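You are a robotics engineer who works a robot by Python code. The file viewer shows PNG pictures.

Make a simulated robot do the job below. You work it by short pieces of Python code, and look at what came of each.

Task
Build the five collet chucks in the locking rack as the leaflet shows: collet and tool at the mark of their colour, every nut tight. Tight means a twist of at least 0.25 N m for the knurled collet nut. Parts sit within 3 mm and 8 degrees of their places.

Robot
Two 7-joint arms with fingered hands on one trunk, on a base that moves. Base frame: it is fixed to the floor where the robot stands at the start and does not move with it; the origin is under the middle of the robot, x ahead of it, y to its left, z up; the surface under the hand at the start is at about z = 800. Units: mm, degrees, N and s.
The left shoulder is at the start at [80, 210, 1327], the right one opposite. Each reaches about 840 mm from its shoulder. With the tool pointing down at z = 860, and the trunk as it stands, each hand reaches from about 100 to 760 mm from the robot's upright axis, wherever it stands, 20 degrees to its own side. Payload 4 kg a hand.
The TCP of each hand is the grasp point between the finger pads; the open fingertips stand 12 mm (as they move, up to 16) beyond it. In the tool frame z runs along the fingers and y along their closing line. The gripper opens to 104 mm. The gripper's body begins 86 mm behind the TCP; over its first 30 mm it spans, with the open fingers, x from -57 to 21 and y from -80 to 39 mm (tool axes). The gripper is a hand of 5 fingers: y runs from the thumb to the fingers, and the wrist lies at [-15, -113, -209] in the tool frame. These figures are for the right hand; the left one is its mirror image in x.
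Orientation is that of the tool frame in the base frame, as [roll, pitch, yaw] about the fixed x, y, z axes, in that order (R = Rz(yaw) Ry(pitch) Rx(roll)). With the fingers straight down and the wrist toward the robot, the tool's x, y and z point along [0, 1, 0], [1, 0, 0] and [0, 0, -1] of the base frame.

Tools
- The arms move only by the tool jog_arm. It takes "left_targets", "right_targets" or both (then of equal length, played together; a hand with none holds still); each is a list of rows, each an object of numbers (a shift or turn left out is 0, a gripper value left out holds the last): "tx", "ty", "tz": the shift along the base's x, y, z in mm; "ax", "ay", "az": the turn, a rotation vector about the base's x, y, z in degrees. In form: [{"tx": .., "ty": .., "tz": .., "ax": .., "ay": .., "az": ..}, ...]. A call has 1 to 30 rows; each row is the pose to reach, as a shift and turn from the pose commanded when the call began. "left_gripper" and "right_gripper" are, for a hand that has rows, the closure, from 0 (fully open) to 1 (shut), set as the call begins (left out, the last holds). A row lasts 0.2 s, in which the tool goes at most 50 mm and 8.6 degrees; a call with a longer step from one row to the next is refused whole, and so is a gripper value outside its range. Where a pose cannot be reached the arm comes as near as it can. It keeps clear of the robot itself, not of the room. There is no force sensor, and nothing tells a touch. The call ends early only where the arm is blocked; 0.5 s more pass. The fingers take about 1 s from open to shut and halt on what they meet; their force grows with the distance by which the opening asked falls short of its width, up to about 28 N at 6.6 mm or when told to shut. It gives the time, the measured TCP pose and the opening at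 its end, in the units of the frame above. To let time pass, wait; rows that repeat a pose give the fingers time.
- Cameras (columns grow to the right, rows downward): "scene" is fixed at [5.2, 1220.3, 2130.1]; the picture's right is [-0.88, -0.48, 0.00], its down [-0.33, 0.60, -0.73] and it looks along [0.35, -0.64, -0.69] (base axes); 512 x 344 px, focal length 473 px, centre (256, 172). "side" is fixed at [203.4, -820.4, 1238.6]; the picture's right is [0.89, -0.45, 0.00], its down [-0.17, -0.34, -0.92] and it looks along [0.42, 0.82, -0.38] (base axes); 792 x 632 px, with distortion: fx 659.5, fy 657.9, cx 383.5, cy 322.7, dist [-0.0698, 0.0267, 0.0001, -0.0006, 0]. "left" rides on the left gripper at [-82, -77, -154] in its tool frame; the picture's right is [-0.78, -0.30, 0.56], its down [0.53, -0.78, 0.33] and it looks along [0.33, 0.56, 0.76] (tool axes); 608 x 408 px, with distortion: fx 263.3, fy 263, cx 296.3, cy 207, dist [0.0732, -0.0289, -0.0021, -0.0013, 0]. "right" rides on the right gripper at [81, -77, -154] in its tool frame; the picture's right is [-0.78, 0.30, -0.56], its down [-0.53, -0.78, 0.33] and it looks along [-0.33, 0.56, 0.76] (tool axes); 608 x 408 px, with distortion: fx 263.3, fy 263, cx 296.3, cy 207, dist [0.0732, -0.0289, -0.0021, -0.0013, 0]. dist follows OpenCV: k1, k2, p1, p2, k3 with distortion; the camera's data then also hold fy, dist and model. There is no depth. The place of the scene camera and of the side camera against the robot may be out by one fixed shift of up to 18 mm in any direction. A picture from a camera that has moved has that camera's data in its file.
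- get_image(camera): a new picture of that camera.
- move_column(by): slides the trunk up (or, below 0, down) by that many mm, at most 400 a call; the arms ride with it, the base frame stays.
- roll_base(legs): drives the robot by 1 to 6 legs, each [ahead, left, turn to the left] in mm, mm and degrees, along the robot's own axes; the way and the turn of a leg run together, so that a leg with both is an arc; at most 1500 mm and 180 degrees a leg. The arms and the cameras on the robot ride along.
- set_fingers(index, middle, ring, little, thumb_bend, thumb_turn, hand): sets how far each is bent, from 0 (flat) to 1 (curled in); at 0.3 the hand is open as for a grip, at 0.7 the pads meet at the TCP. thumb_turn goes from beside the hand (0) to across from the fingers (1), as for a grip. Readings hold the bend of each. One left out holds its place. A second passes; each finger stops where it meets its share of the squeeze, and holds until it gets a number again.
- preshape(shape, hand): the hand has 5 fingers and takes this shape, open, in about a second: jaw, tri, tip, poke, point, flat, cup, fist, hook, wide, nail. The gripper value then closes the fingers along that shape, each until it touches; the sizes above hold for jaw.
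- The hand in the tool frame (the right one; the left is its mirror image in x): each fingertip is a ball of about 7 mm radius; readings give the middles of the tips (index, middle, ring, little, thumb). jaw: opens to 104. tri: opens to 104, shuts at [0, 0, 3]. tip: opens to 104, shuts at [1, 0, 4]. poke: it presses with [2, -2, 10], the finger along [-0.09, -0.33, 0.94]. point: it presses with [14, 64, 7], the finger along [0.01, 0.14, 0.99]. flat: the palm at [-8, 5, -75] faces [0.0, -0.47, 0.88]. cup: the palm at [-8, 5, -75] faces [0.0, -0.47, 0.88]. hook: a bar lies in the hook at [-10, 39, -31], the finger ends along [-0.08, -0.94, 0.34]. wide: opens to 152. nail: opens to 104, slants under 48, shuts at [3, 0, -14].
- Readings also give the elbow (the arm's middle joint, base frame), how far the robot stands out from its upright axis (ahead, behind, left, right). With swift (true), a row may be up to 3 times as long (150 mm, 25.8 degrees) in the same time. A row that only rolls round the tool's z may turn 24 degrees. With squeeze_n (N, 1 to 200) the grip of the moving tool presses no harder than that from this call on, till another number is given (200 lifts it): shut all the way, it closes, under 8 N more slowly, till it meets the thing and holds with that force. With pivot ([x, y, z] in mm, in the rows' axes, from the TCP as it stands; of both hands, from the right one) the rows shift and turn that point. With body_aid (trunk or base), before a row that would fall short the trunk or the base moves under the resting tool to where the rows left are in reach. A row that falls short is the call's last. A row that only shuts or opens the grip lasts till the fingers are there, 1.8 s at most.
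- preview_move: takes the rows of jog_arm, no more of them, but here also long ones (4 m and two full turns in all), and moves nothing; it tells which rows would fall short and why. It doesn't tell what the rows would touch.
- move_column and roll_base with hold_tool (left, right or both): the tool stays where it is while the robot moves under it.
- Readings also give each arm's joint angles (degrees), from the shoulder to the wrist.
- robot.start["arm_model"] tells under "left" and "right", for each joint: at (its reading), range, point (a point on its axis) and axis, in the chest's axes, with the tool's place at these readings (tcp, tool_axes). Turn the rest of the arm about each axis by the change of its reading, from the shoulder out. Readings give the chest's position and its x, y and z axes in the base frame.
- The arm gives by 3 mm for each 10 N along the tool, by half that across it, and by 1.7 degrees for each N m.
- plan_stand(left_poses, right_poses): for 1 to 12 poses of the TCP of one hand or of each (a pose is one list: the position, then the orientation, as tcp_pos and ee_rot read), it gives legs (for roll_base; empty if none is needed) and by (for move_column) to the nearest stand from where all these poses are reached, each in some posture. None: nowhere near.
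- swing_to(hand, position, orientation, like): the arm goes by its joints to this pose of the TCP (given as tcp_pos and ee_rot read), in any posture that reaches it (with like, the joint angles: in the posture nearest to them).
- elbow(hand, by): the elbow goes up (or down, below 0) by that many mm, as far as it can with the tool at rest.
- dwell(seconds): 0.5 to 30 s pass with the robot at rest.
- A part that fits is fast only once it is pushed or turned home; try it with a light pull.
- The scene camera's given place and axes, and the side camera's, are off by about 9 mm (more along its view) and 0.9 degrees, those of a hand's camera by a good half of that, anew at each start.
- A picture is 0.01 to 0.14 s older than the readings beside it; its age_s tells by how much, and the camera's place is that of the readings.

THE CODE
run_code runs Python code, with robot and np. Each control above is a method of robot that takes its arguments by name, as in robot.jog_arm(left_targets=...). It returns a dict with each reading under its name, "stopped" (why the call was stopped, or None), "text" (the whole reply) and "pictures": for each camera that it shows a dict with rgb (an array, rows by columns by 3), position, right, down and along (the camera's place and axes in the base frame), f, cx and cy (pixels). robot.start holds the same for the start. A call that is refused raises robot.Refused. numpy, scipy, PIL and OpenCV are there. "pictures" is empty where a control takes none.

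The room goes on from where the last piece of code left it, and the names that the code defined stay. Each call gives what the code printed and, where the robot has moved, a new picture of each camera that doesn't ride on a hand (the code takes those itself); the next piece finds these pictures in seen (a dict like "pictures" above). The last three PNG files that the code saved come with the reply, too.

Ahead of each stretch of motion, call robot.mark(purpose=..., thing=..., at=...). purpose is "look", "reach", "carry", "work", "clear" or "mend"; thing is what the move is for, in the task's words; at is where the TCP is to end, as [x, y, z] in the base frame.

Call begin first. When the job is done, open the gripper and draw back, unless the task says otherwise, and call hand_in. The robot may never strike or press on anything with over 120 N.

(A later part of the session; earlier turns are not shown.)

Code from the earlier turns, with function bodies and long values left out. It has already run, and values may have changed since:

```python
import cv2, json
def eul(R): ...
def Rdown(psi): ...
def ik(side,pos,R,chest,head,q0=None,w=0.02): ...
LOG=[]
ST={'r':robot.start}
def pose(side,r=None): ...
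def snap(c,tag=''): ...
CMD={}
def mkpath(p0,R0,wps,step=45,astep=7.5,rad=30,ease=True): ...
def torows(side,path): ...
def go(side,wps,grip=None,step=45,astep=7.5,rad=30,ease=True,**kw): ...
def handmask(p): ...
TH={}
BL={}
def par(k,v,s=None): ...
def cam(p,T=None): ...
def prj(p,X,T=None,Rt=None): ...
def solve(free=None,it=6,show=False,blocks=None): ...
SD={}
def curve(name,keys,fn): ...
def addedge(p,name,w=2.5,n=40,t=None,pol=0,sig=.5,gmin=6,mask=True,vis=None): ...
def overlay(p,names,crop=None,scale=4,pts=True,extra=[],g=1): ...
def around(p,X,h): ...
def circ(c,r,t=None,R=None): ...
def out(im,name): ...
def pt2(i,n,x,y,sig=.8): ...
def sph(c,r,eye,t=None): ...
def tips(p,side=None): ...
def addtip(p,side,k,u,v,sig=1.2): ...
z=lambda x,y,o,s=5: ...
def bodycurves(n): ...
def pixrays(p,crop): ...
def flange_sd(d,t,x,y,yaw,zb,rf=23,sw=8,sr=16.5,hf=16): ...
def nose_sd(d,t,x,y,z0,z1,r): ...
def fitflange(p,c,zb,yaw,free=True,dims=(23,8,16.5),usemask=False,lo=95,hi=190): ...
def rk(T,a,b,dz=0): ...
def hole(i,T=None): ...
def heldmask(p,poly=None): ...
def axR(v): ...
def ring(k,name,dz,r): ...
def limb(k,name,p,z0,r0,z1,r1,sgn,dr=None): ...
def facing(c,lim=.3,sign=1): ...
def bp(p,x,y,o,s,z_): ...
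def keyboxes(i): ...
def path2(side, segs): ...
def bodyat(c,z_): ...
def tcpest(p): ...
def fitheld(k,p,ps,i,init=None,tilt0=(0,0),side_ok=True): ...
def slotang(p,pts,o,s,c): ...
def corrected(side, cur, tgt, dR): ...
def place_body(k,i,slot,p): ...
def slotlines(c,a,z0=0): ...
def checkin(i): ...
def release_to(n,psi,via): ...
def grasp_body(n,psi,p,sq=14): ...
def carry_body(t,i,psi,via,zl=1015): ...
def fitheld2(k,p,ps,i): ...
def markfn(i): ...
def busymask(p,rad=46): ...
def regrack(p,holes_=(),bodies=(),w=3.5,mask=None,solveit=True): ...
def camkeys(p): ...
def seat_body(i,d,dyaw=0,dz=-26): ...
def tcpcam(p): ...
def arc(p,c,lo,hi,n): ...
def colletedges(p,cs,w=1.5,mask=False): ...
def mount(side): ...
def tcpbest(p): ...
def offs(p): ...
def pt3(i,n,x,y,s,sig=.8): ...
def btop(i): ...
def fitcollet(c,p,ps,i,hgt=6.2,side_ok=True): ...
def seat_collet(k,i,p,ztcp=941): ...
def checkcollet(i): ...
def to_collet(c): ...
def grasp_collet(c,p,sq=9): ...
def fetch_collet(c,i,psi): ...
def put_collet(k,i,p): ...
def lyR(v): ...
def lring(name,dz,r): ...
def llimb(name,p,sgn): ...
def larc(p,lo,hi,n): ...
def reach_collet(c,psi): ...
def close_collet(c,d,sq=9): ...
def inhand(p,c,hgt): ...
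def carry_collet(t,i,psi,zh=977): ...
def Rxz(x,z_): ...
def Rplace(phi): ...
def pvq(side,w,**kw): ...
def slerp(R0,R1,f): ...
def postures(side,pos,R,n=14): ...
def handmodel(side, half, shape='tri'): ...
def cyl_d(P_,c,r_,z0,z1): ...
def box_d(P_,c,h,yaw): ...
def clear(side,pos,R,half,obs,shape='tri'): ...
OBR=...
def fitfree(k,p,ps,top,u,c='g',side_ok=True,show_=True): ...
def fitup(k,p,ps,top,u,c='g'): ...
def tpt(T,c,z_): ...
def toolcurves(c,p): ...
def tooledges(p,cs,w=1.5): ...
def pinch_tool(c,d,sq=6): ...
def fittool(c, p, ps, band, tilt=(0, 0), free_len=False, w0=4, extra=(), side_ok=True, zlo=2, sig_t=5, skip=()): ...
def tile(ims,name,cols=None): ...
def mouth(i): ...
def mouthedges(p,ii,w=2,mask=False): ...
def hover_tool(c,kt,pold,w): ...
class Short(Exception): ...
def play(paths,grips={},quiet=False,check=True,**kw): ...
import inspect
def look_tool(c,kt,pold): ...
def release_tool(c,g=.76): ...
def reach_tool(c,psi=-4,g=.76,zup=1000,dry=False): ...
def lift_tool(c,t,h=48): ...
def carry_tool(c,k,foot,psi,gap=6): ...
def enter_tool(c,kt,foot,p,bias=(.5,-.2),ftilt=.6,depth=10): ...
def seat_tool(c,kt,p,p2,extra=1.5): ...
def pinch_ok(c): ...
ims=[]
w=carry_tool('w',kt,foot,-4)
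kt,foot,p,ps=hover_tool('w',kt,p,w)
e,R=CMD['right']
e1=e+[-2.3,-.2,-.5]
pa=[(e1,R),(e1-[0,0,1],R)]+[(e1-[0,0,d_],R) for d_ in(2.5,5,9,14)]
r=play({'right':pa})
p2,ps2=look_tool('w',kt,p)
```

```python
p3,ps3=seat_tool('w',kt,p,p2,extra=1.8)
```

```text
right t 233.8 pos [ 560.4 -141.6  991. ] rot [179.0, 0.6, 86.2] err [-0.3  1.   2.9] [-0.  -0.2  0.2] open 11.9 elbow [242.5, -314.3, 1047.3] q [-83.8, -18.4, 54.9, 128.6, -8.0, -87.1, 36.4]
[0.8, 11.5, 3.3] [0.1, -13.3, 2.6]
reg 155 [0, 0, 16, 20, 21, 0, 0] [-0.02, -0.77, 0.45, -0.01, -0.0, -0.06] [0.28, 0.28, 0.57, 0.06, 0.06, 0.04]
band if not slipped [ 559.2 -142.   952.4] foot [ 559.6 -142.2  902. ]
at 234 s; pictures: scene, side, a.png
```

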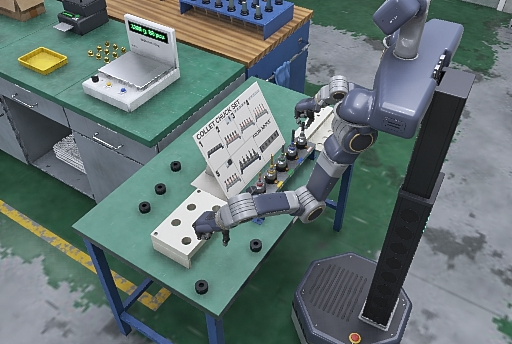

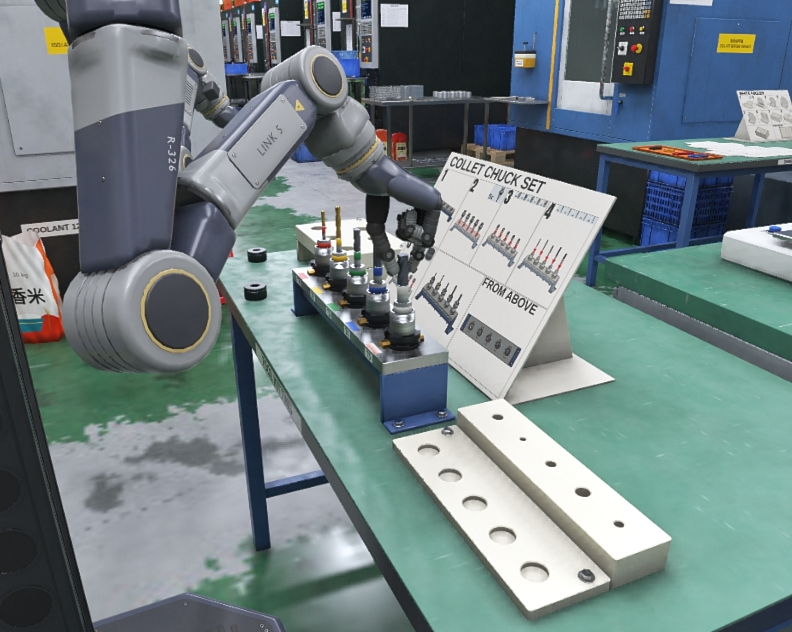

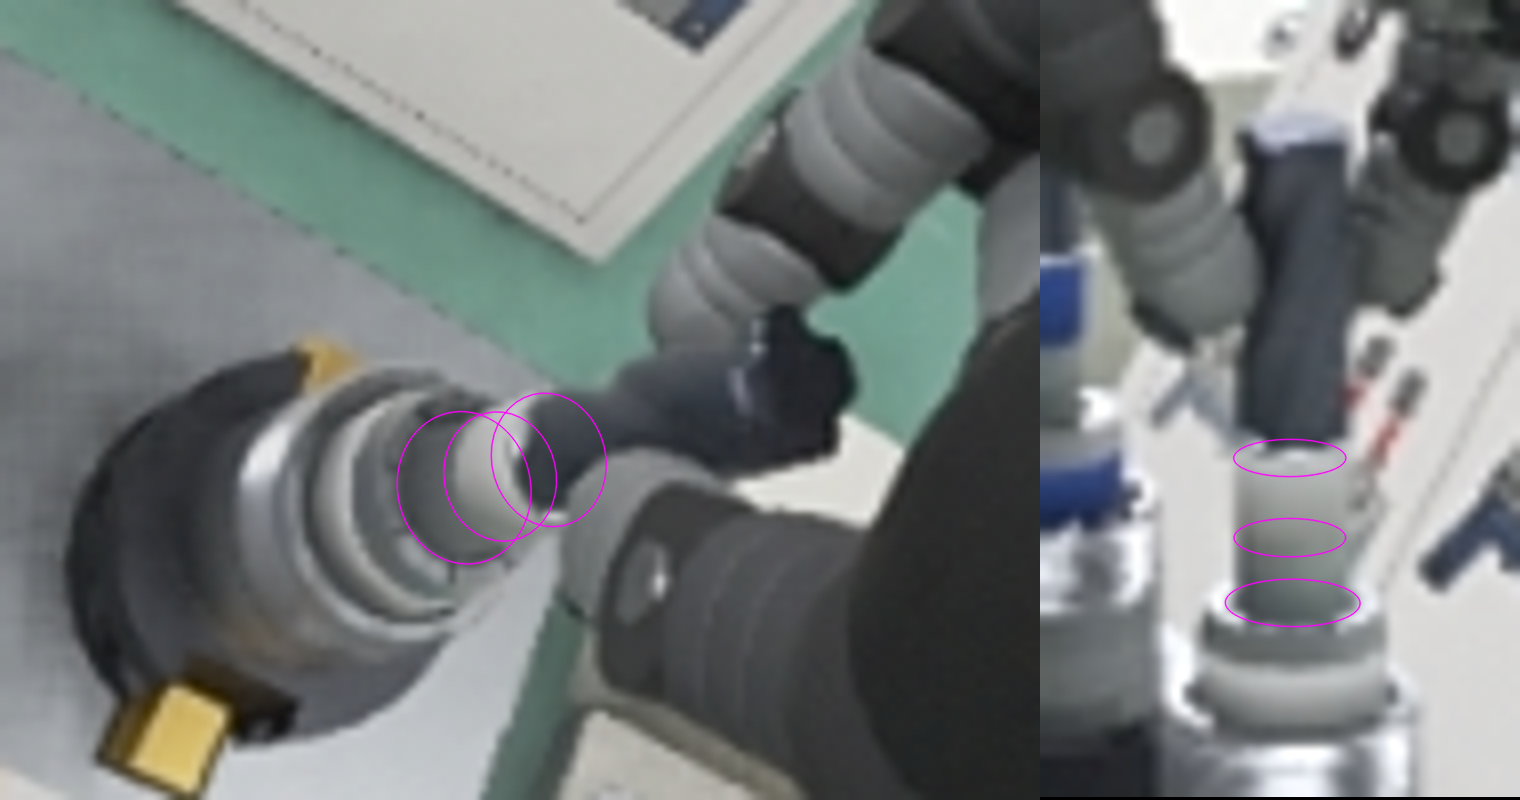

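```python
print([(q['id'],q['cam'],q['tag']) for q in LOG if q['cam']!='side'][:60])
q=LOG[99]
from PIL import Image
Image.fromarray(q['rgb']).resize((1824,1224),Image.LANCZOS).save('a.png')
q=LOG[13]
Image.fromarray(q['rgb']).resize((1824,1224),Image.LANCZOS).save('b.png')
```

```text
[(0, 'left', 'start'), (1, 'right', 'start'), (2, 'scene', 'start'), (4, 'left', ''), (5, 'right', ''), (6, 'left', ''), (7, 'left', 'A open'), (8, 'left', 'A shut'), (9, 'left', 'A hover h4'), (11, 'left', 'A in'), (13, 'left', 'D hover'), (15, 'left', 'D shut'), (16, 'left', 'hover3'), (18, 'left', 'in'), (20, 'left', 'in'), (22, 'left', 'in'), (24, 'left', 'in'), (26, 'left', 'E hover'), (27, 'left', 'hover2'), (29, 'left', 'in'), (31, 'left', 'B hover'), (32, 'left', 'hover1'), (34, 'left', 'in'), (36, 'left', 'C hover'), (37, 'left', 'hover0'), (39, 'left', 'in'), (41, 'right', 'red hover'), (42, 'left', 'park'), (44, 'right', 'red shut'), (46, 'right', 'chover0'), (48, 'right', 'cin'), (50, 'right', 'cin'), (52, 'right', 'y hover'), (53, 'right', 'chover1'), (55, 'right', 'cin'), (57, 'right', 'g hover'), (58, 'right', 'chover2'), (61, 'scene', ''), (62, 'right', 'w open'), (63, 'right', 'w shut'), (64, 'right', 'chover4'), (66, 'right', 'cin'), (68, 'right', 'g lying'), (70, 'scene', ''), (71, 'right', 'g lying low'), (73, 'right', 'g pinch'), (75, 'right', 'g lifted'), (77, 'right', ''), (79, 'right', 'g upright'), (81, 'right', 'cin'), (83, 'right', 'cin'), (85, 'right', 'b open'), (87, 'right', 'chover3'), (89, 'right', 'cin'), (91, 'right', 'r tool open'), (93, 'right', 'r pinched'), (95, 'right', 'r lifted'), (97, 'right', 'r thover'), (99, 'right', 'r thover'), (101, 'right', 'r thover')]
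at 234 s; pictures: a.png, b.png
```

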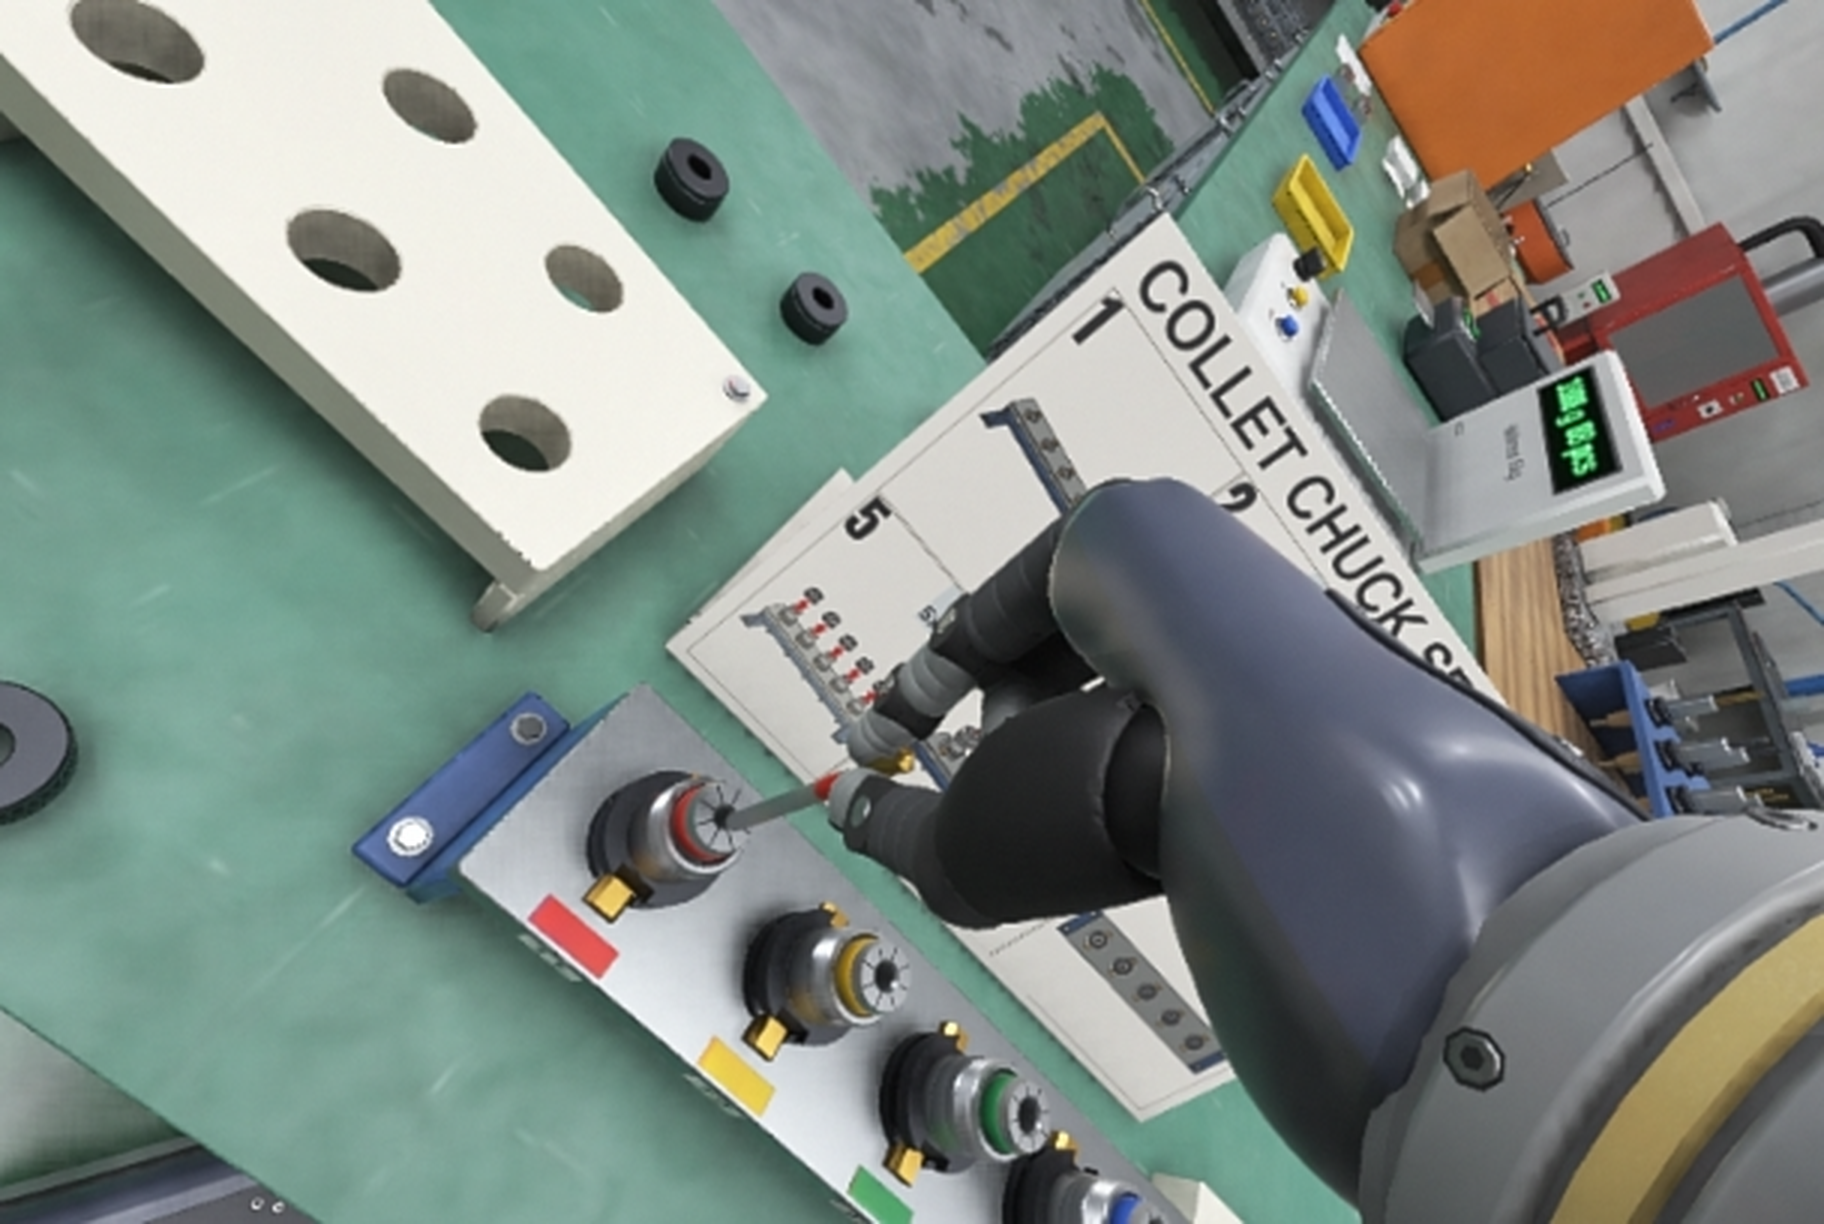

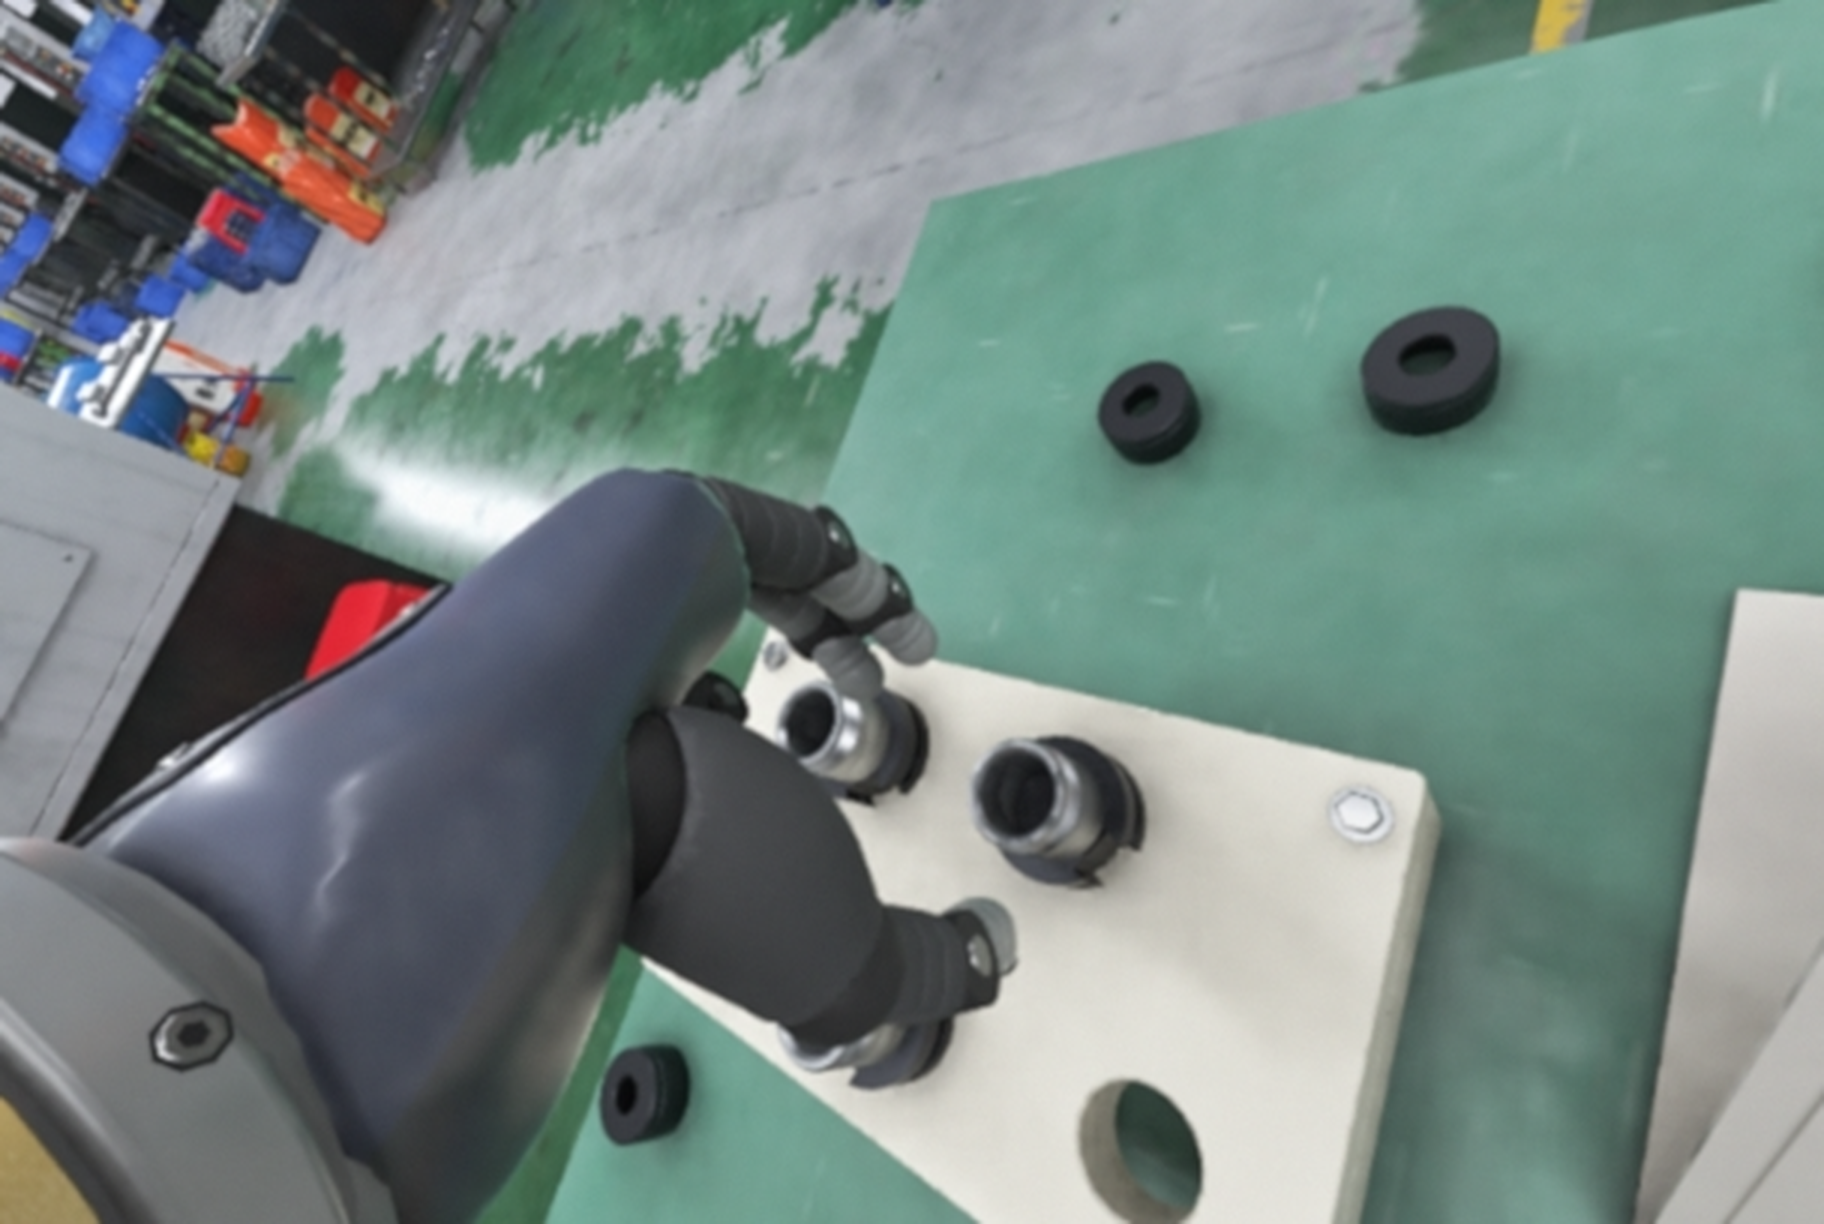

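```python
def yawrange(side,pos,chest,head,q0,step=10,tilt=np.eye(3)):
    q,e,pts=ik(side,pos,Rdown(0)@tilt,chest,head,q0,w=.02)
    if e>2: return None
    out={0:(q,pts)}
    for sg in(1,-1):
        qq=q
        for a in range(step,240,step):
            q2,e,pts=ik(side,pos,Rdown(sg*a)@tilt,chest,head,qq,w=.02)
            if e>2 or np.abs(q2-qq).max()>35: break
            out[sg*a]=(q2,pts);qq=q2
    return out
qL=ST['r']['left_joint angles'];qR=ST['r']['right_joint angles']
for side,q0 in(('left',qL),('right',qR)):
  for ch in([189,0,1326],[189,0,1426],[260,0,1426],[189,-120 if side=='left' else 120,1326]):
    s=[]
    for i in(0,2,4):
        o=yawrange(side,[*mouth(i)[:2],942],np.array(ch,float),0,q0)
        if o is None: s.append(None);continue
        el=np.array([v[1][3] for v in o.values()])
        s.append((min(o),max(o),'elx<%d z>%d'%(el[:,0].max(),el[:,2].min())))
    print(side,ch,s)
```

```text
left [189, 0, 1326] [(-230, 70, 'elx<514 z>1025'), (-230, 170, 'elx<541 z>1025'), (-220, 120, 'elx<482 z>1035')]
left [189, 0, 1426] [(-220, 100, 'elx<492 z>1125'), (-230, 150, 'elx<503 z>1125'), (-160, 80, 'elx<467 z>1130')]
left [260, 0, 1426] [(-230, 40, 'elx<505 z>1125'), (-230, 150, 'elx<533 z>1125'), (-140, 100, 'elx<386 z>1133')]
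left [189, -120, 1326] [(-210, 90, 'elx<463 z>1025'), (-230, 60, 'elx<524 z>1025'), (-230, 160, 'elx<537 z>1025')]
right [189, 0, 1326] [(-80, 170, 'elx<466 z>1047'), (-160, 230, 'elx<539 z>1026'), (-210, 80, 'elx<471 z>1026')]
right [189, 0, 1426] [(-60, 140, 'elx<439 z>1139'), (-150, 220, 'elx<463 z>1126'), (-200, 80, 'elx<465 z>1125')]
right [260, 0, 1426] [(-80, 180, 'elx<502 z>1129'), (-160, 230, 'elx<530 z>1125'), (-80, 120, 'elx<397 z>1128')]
right [189, 120, 1326] [(-150, 230, 'elx<531 z>1028'), (-190, 60, 'elx<420 z>1026'), (-230, 100, 'elx<513 z>1026')]
at 234 s; pictures: none, as the robot has not moved
```

```python
ims=[]
for ih,is_ in((11,12),(9,10),(20,21)):
    q=LOG[is_];tc,Rc=tcpcam(LOG[ih]);print(q['cam'],tc,eul(Rc),LOG[ih]['rd']['left_fingertips'])
    W=lambda a:np.array(a,float)@Rc.T+tc
    ex=[W([[0,0,0],[0,0,-90]]),W([[0,-30,-93.7],[0,30,-61.7]])]+[W([[0,-20,zz],[0,20,zz]]) for zz in(-60,-70,-80,-90)]+[W([[0,yy,-60],[0,yy,-90]]) for yy in(-20,-10,10,20)]
    a=prj(q,W([[0,0,-50]]))[0]
    ims.append(overlay(q,[],(a[0]-52,a[1]-62,a[0]+52,a[1]+56),6,g=.6,extra=ex))
tile(ims,'a.png')
```

```text
side [ 559.  -143.2  919.4] [179.9   0.1  80. ] [[-8.1, 17.2, 4.0], [10.3, 19.4, 4.0], [24.7, -5.0, -66.3], [37.4, -5.5, -69.4], [0.7, -19.3, 2.4]]
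side [ 557.4 -140.3  999.7] [-179.8   -0.2   80. ] [[-8.8, 17.6, 3.3], [10.3, 19.4, 4.0], [24.7, -5.0, -66.3], [37.4, -5.5, -69.4], [0.2, -18.7, 2.2]]
side [567.4 -64.1 922.6] [179.6   0.2  64.1] [[-8.1, 16.0, 5.4], [10.3, 17.1, 4.4], [24.6, -3.6, -65.0], [36.8, -5.8, -71.8], [0.2, -19.9, 2.3]]
at 234 s; pictures: a.png
```

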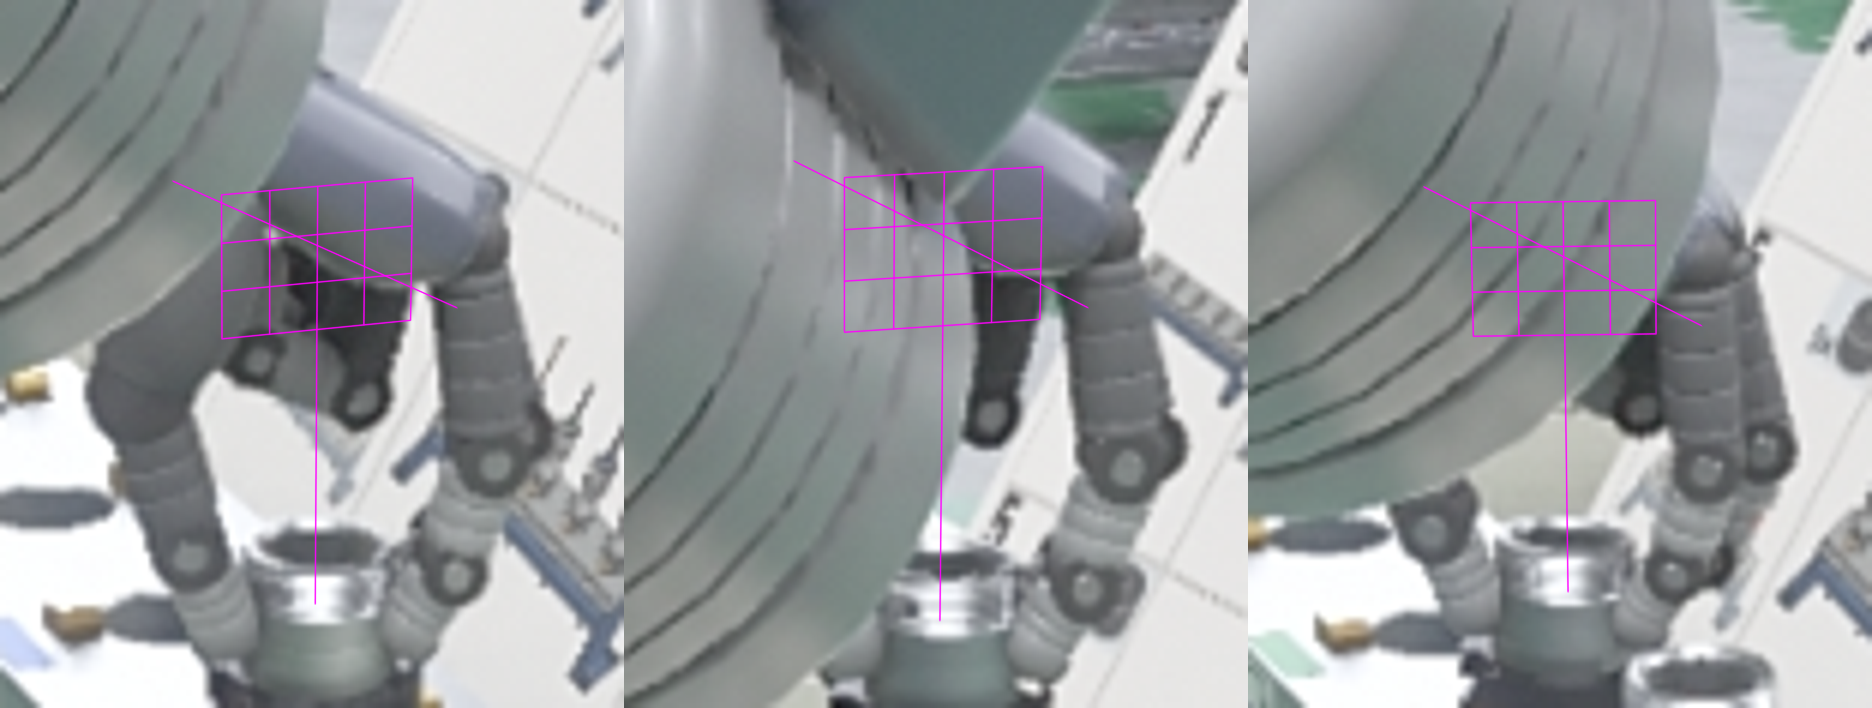

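```python
NUT={'n1':(504,336),'n2':(578,565),'n3':(986,141),'n4':(960,276),'n5':(953,382)}
pl=snap('left','parked');psn=snap('side');psc=snap('scene')
vis={}
for n,xy in NUT.items():
    vis[n]=[]
    for q in LOG:
        if q['cam']=='scene' and q is not psc: continue
        if q['cam']=='side' and q is not psn: continue
        a=prj(q,np.array([[*xy,815]]))[0];Hh,W=q['rgb'].shape[:2]
        if 15<a[0]<W-15 and 15<a[1]<Hh-15 and handmask(q)[int(a[1]),int(a[0])]>0:
            dist=np.linalg.norm(cam(q)[1]-[*xy,815]); px=q['rgb'][int(a[1])-1:int(a[1])+2,int(a[0])-1:int(a[0])+2].mean()
            if px<90: vis[n].append((q['id'],q['cam'][0],int(dist)))
    print(n,sorted(vis[n],key=lambda v:v[2])[:14])
```

```text
n1 [(42, 'l', 352), (157, 'l', 352), (0, 'l', 505), (159, 's', 1660)]
n2 [(42, 'l', 380), (157, 'l', 381), (13, 'l', 487), (158, 's', 1487), (159, 's', 1576)]
n3 [(36, 'l', 612), (159, 's', 1962)]
n4 [(15, 'l', 328), (13, 'l', 382), (26, 'l', 392), (6, 'l', 485), (36, 'l', 531), (37, 'l', 570), (4, 'l', 606), (115, 'r', 616), (113, 'r', 622), (127, 'r', 626), (125, 'r', 636), (0, 'l', 732), (159, 's', 1878)]
n5 [(15, 'l', 353), (26, 'l', 388), (13, 'l', 403), (8, 'l', 456), (7, 'l', 457), (31, 'l', 479), (50, 'r', 566), (48, 'r', 567), (46, 'r', 587), (105, 'r', 587), (103, 'r', 605), (99, 'r', 608), (101, 'r', 612), (4, 'l', 613)]
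at 234 s; pictures: none, as the robot has not moved
```

```python
def nv(i_,n,h=None,S=380,g=.55,names=[],extra=[]):
    q=LOG[i_];X=np.array([[*NUT[n],812]]);a=prj(q,X)[0]
    if h is None: h=int(np.linalg.norm(prj(q,X+cam(q)[0][:,0]*42)[0]-a))+3
    return overlay(q,names,(int(a[0])-h,int(a[1])-h,int(a[0])+h,int(a[1])+h),S/2/h,g=g,extra=extra)
def grid(rows,name):
    W=max(sum(i.shape[1] for i in r_) for r_ in rows); R_=[]
    for r_ in rows:
        Hh=max(i.shape[0] for i in r_); im=np.zeros((Hh,W,3),np.uint8);x=0
        for i in r_: im[:i.shape[0],x:x+i.shape[1]]=i;x+=i.shape[1]
        R_.append(im)
    Image.fromarray(np.vstack(R_)).save(name)
grid([[nv(157,'n1'),nv(0,'n1'),nv(158,'n1'),nv(99,'n1'),nv(159,'n1')],[nv(157,'n2'),nv(13,'n2'),nv(158,'n2'),nv(36,'n3'),nv(159,'n3')],[nv(15,'n4'),nv(13,'n4'),nv(113,'n4'),nv(15,'n5'),nv(99,'n5')]],'a.png')
```

```text
at 234 s; pictures: a.png
```

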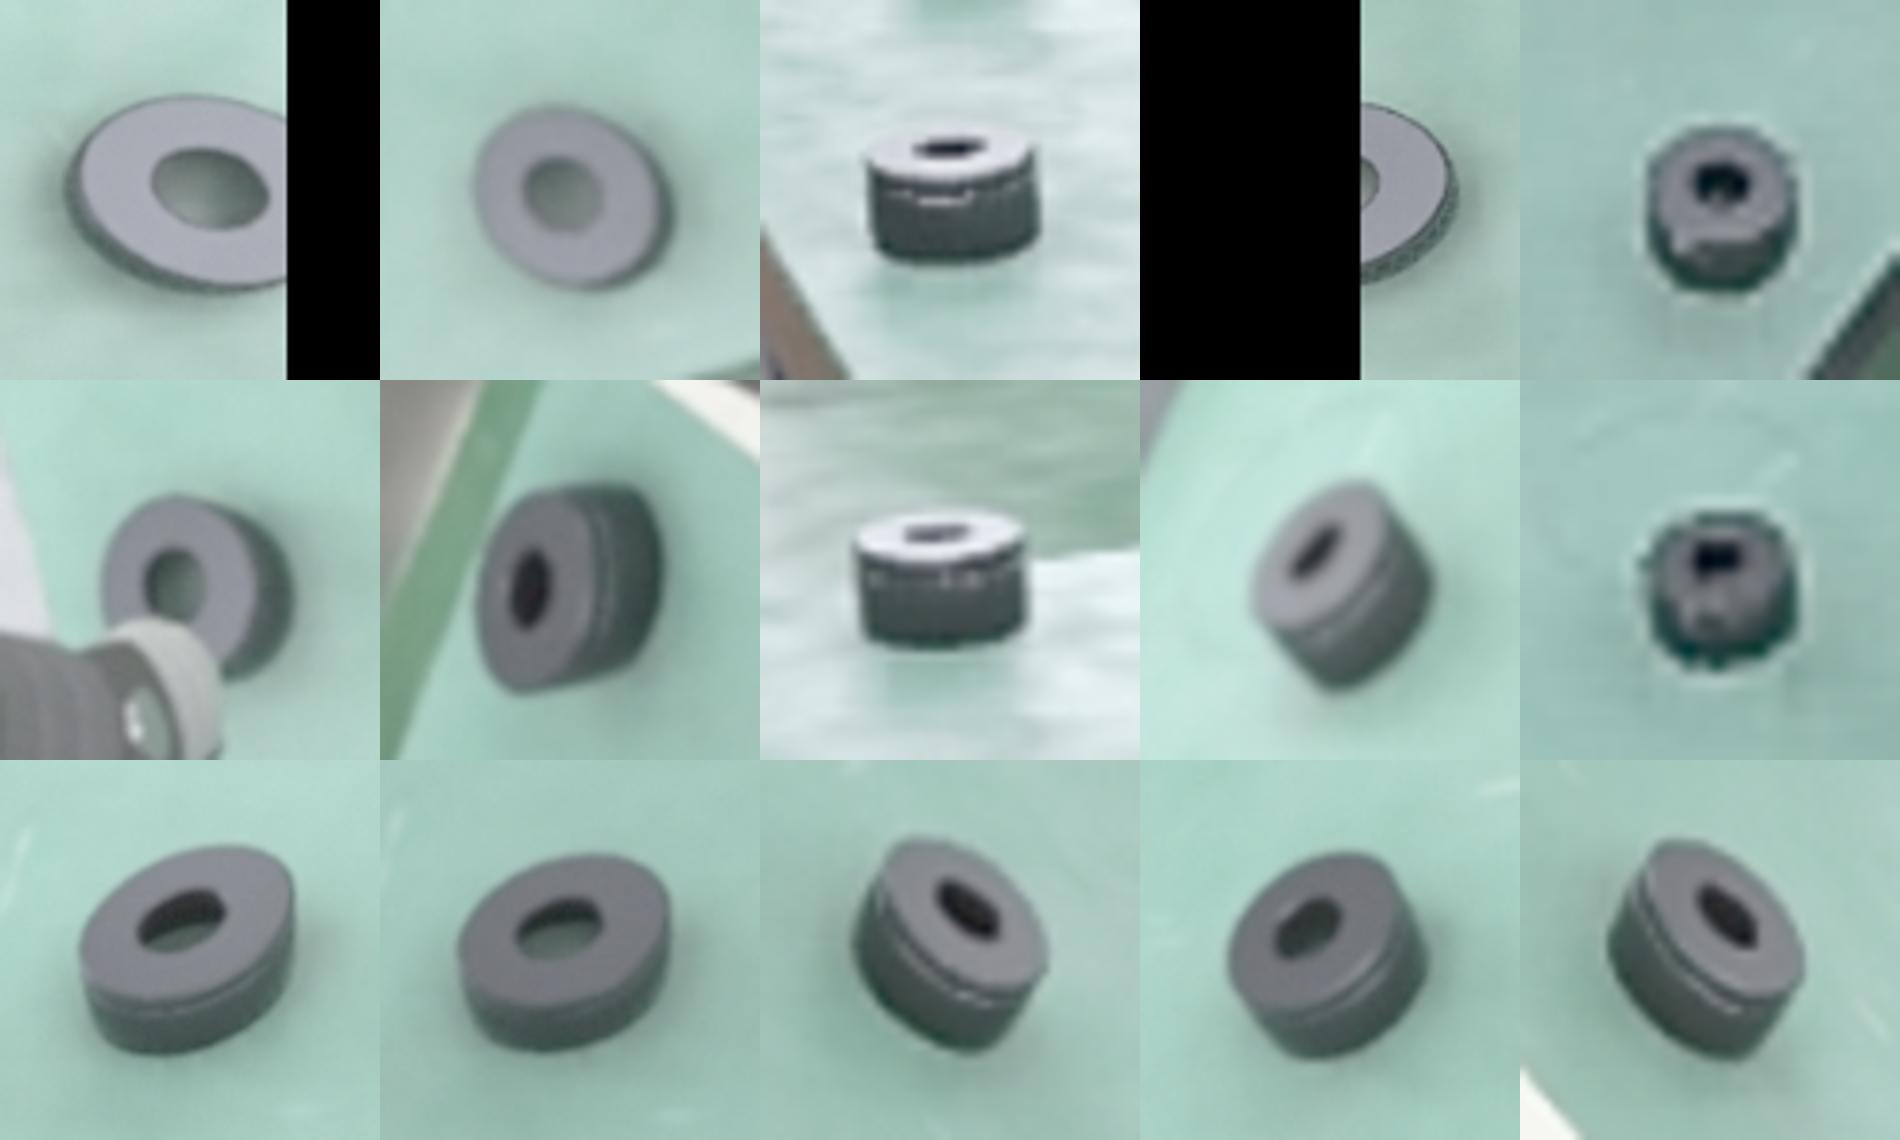

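```python
par('nd',[20.5,21,8.6,22],[2,2,2,3]);par('tz',[800.],[1.5])
for n,xy in NUT.items():
    par('N'+n,xy,[6,6])
    curve(n+'top',['N'+n,'nd','tz'],lambda T,t,n=n:circ([*T['N'+n],T['tz'][0]+T['nd'][3]],T['nd'][0],t))
    curve(n+'hole',['N'+n,'nd','tz'],lambda T,t,n=n:circ([*T['N'+n],T['tz'][0]+T['nd'][3]],T['nd'][2],t))
    curve(n+'bot',['N'+n,'nd','tz'],lambda T,t,n=n:circ([*T['N'+n],T['tz'][0]+.5],T['nd'][1],t))
def nutedges(q,n,w,mask=True):
    c=TH['N'+n]
    return [addedge(q,n+'top',w=w,t=arc(q,c,.27,.73,16),mask=mask,gmin=10),addedge(q,n+'bot',w=w,t=arc(q,c,-.2,.2,14),mask=mask,gmin=10),addedge(q,n+'hole',w=min(w,2),n=16,mask=mask,gmin=6,sig=.7)]
VN={'n1':[157,42,0,158],'n2':[13,158],'n3':[36],'n4':[15,13,26,6,113,125],'n5':[15,26,13,8,50,99]}
for n in VN:
    for w_ in(4,3):
        for i_ in VN[n]: nutedges(LOG[i_],n,w_ if LOG[i_]['cam']!='side' else 2.5,mask=False)
        solve(free=['N'+n])
for w_ in(2.5,1.5,1.2):
    for n in VN:
        for i_ in VN[n]: nutedges(LOG[i_],n,w_,mask=False)
    solve(free=['N'+n for n in VN]+['nd','tz'])
print(TH['nd'],SD['nd'],TH['tz']);print({n:(TH['N'+n].round(1).tolist(),SD['N'+n].round(1).tolist()) for n in VN})
nn=lambda i_,n:nv(i_,n,names=[n+'top',n+'hole',n+'bot'])
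grid([[nn(157,'n1'),nn(0,'n1'),nn(158,'n1'),nn(99,'n1'),nn(159,'n1')],[nn(157,'n2'),nn(13,'n2'),nn(158,'n2'),nn(36,'n3'),nn(159,'n3')],[nn(15,'n4'),nn(13,'n4'),nn(113,'n4'),nn(15,'n5'),nn(99,'n5')]],'a.png')
```

```text
[20.7 20.6  8.4 23. ] [0.1 0.1 0.1 0.2] [800.2]
{'n1': ([503.8, 336.5], [0.1, 0.1]), 'n2': ([575.1, 566.5], [0.2, 0.3]), 'n3': ([983.3, 145.1], [0.4, 0.3]), 'n4': ([960.8, 278.4], [0.1, 0.1]), 'n5': ([952.5, 384.1], [0.1, 0.1])}
at 234 s; pictures: a.png
```

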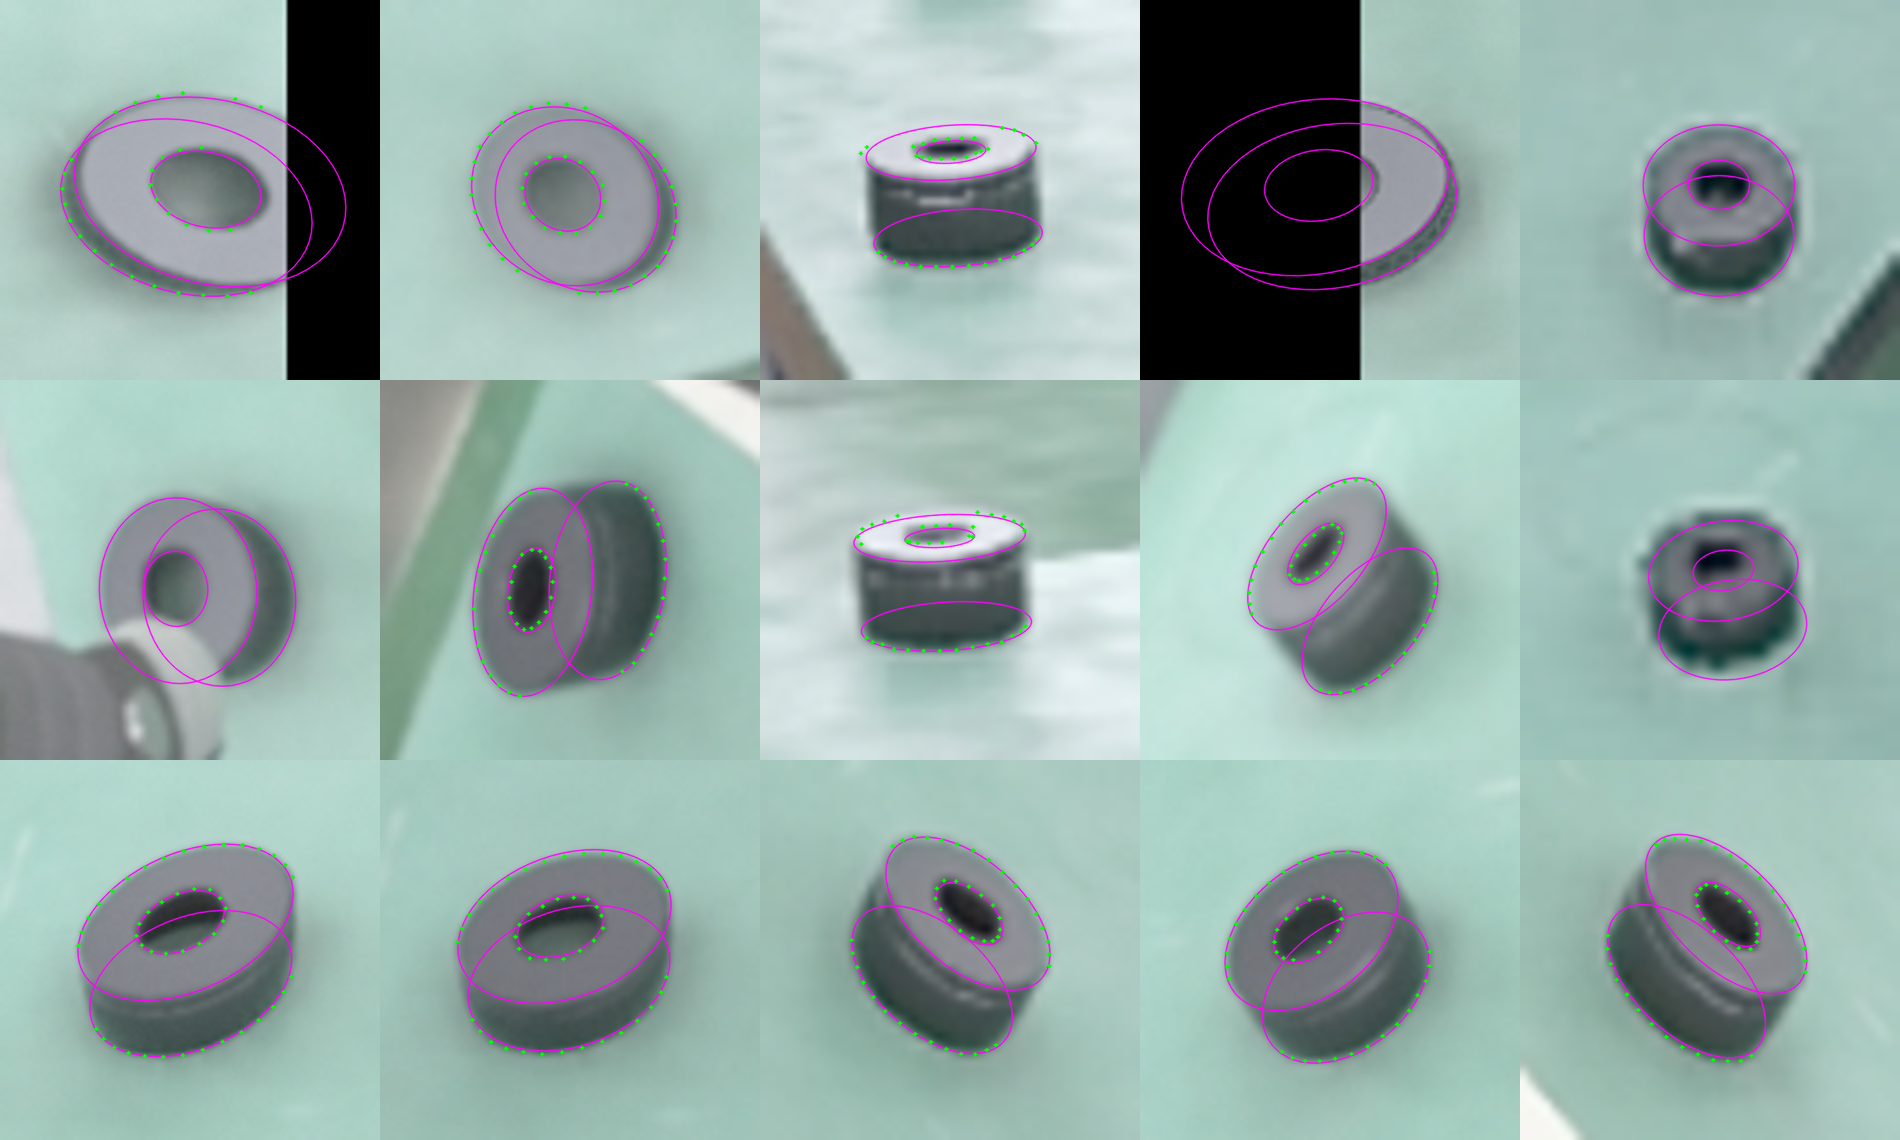

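```python
def ntop(n): return np.array([*TH['N'+n],TH['tz'][0]+TH['nd'][3]])
e,R=CMD['right']
wr=[([e[0],e[1],1036],None),([500,-215,1036],None),([310,-340,1000],Rdown(-20))]
tgL=ntop('n1')-[0,0,3.3]; tL=tgL-[-1.5,0,1.5]; R1=Rdown(10)
wl=[([tL[0],tL[1]+10,900],R1),([tL[0],tL[1],tL[2]+30],R1)]
print(pvq('right',wr)); print(pvq('left',wl+[(tL,R1)]))
print(clear('left',tL,R1,38,OBR))
release_tool('w',g=.67)
robot.mark(purpose='clear',thing='white tool',at=[310,-340,1000])
r=go('right',wr,rad=25)
robot.mark(purpose='reach',thing='collet nut',at=[float(x) for x in tgL])
pa=mkpath(*CMD['left'],wl,rad=25);pa+=mkpath(*pa[-1],[(tL,R1)],step=12,ease=False)
r=play({'left':pa});print(r['left_fingertips'])
def check_open(n,tg):
    p=snap('left',n+' open');ps=snap('side')
    m=tipmask(p)
    for w_ in(3.5,2,1.5):
        print(nutedges(p,n,w_,mask=m),end=' ');solve(free=['pp%d'%p['id']]+(['N'+n] if n=='n3' else []))
    tc,Rc=tcpcam(p);d=tg-(3*tc+pose('left')[0])/4
    print('pp',TH['pp%d'%p['id']],'cam',tc,'to go',d,'in tool',Rc.T@d)
    T=np.array(ST['r']['left_fingertips'])@Rc.T+tc;a=prj(ps,ntop(n))[0]
    tile([overlay(p,[n+'top',n+'hole',n+'bot'],(240,170,400,350),5,g=.7,extra=[sph(T[j],7,cam(p)[1]) for j in(0,1,4)]),overlay(ps,[n+'top',n+'bot'],(a[0]-40,a[1]-50,a[0]+40,a[1]+30),10,g=.7,extra=[sph(T[j],7,cam(ps)[1]) for j in(0,1,4)])],'a.png')
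    return p,d
def tipmask(p,grow=9.5):
    # hide the thumb and the fingers (from the readings)
    m=np.full(p['rgb'].shape[:2],255,np.uint8);tc,Rc=tcpcam(p);T=np.array(p['rd'][p['cam']+'_fingertips']);C_=cam(p)[1]
    sx=-1 if p['cam']=='left' else 1
    def seg(a,b,r0,r1):
        for f in np.linspace(0,1,8):
            X=tc+Rc@(a+(b-a)*f);u=prj(p,X[None])[0];cv2.circle(m,(int(round(u[0])),int(round(u[1]))),int((r0+(r1-r0)*f)*263/np.linalg.norm(X-C_)+1.5),0,-1)
    th=T[4];ip=th+[0,-9,-20];mc=th+[3*sx,-14,-52]
    seg(th,ip,8,10);seg(ip,mc,10,16);seg(mc,np.array([6*sx,-29,-95.]),16,20)
    return m
p,d=check_open('n1',tgL)
```

```text
right hand would fall short: row 4, 5, 6, 7, 8, 9, 10 (row 4: the arm would meet the robot's body; short by 22.0 mm and 0.0 degrees; another posture of the arm reaches the last pose; with body_aid the robot looks for a place from which the rows are in reach)
every row is in reach
{'body0': (126.0, 2), 'body1': (171.0, 20), 'body2': (227.0, 20), 'body3': (292.0, 20), 'body4': (362.0, 20), 'rack': (102.0, 15)}
right t 235.6 pos [ 560.1 -142.3  990.7] rot [179.0, 0.7, 86.3] err [-0.6  0.3  1.9] [-0.1 -0.2  0.3] open 34.9 elbow [238.2, -311.5, 1046.1] q [-83.9, -18.2, 55.1, 128.6, -8.0, -87.2, 36.1]
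[0.2, 23.7, 3.7] [0.3, -24.6, 3.1]
Traceback (most recent call last):
  File "code125", line 10, in <module>
    r=go('right',wr,rad=25)
  File "code9", line 63, in go
    return play({side:mkpath(*CMD[side],wps,step,astep,rad,ease)},{side:grip},**kw)
  File "code89", line 10, in play
    if 'fall short' in tx: raise Short(tx[:400])
                           ^^^^^^^^^^^^^^^^^^^^^
Short: right hand would fall short: row 4, 5, 6, 7, 8, 9, 10 (row 4: the arm would meet the robot's body; short by 22.0 mm and 0.0 degrees; another posture of the arm reaches the last pose; with body_aid the robot looks for a place from which the rows are in reach)
right fingertips at the last pose, as now bent (base frame): [[332.0, -348.0, 998.0], [302.0, -347.0, 1050.0], [294.0, -361.0, 1057.0], [289.
at 236 s; pictures: scene, side
```

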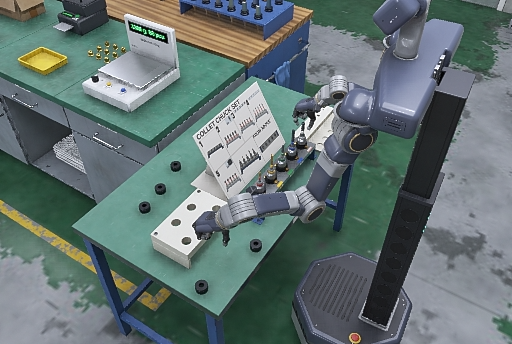

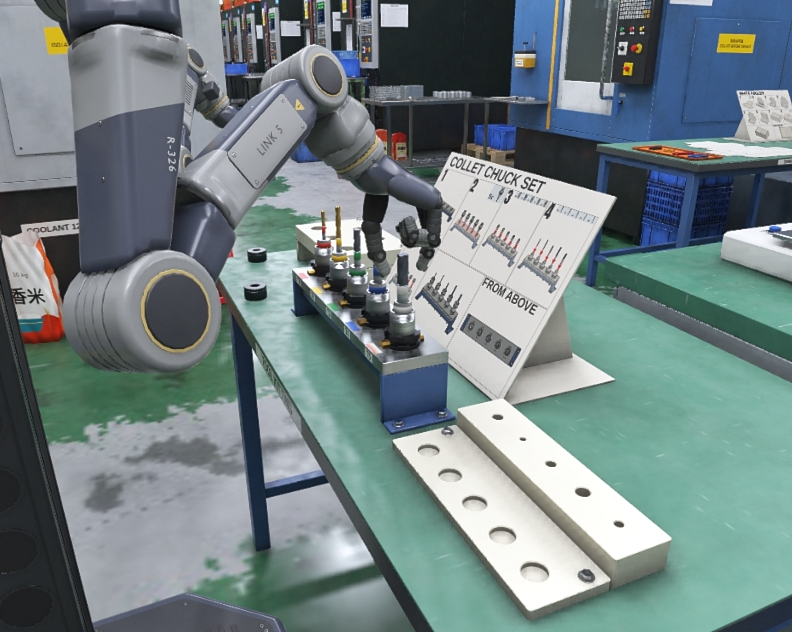

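```python
e,R=CMD['right']
cands={}
for end,psi in(([330,-430,900],-50),([300,-450,900],-70),([350,-450,850],-40),([300,-520,950],-70),([330,-430,850],-60),([380,-480,860],-30)):
    w=[([e[0],e[1],1030],None),([555,-260,1025],Rdown(-10)),([480,-400,960],Rdown(psi*.6)),(end,Rdown(psi))]
    print(end,psi,pvq('right',w))
    path=mkpath(*CMD['right'],w);q=np.array(ST['r']['right_joint angles'])
    for P_,R_ in path: q,er,pts=ik('right',P_,R_,np.array([189,0,1326.]),0,q)
    print('   ',q.round(),pts[3].round(),pts[5].round())
print(robot.preview_move(right_targets=torows('right',mkpath(*CMD['right'],w)))['text'])
```

```text
[330, -430, 900] -50 every row is in reach
    [ -1. -60.  39. 121.  19. -37.  26.] [  -1. -201. 1189.] [ 246. -353. 1109.]
[300, -450, 900] -70 every row is in reach
    [  1. -59.  38. 121.   4. -45.  51.] [   2. -191. 1183.] [ 247. -348. 1109.]
[350, -450, 850] -40 every row is in reach
    [-10. -55.  42. 108.  30. -30.  10.] [  14. -239. 1164.] [ 253. -388. 1059.]
[300, -520, 950] -70 every row is in reach
    [ -9. -56.  61. 119.  26. -54.  36.] [  12. -231. 1167.] [ 247. -418. 1159.]
[330, -430, 850] -60 every row is in reach
    [  2. -53.  32. 113.  -0. -37.  45.] [  17. -192. 1158.] [ 260. -339. 1059.]
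[380, -480, 860] -30 every row is in reach
    [-21. -53.  53. 103.  48. -34.  -9.] [  31. -281. 1153.] [ 274. -436. 1069.]
every row is in reach
right fingertips at the last pose, as now bent (base frame): [[400.0, -492.0, 858.0], [371.0, -485.0, 910.0], [360.0, -498.0, 917.0], [354.0, -508.0, 924.0], [357.0, -467.0, 859.0]]
at 236 s; pictures: scene, side
```

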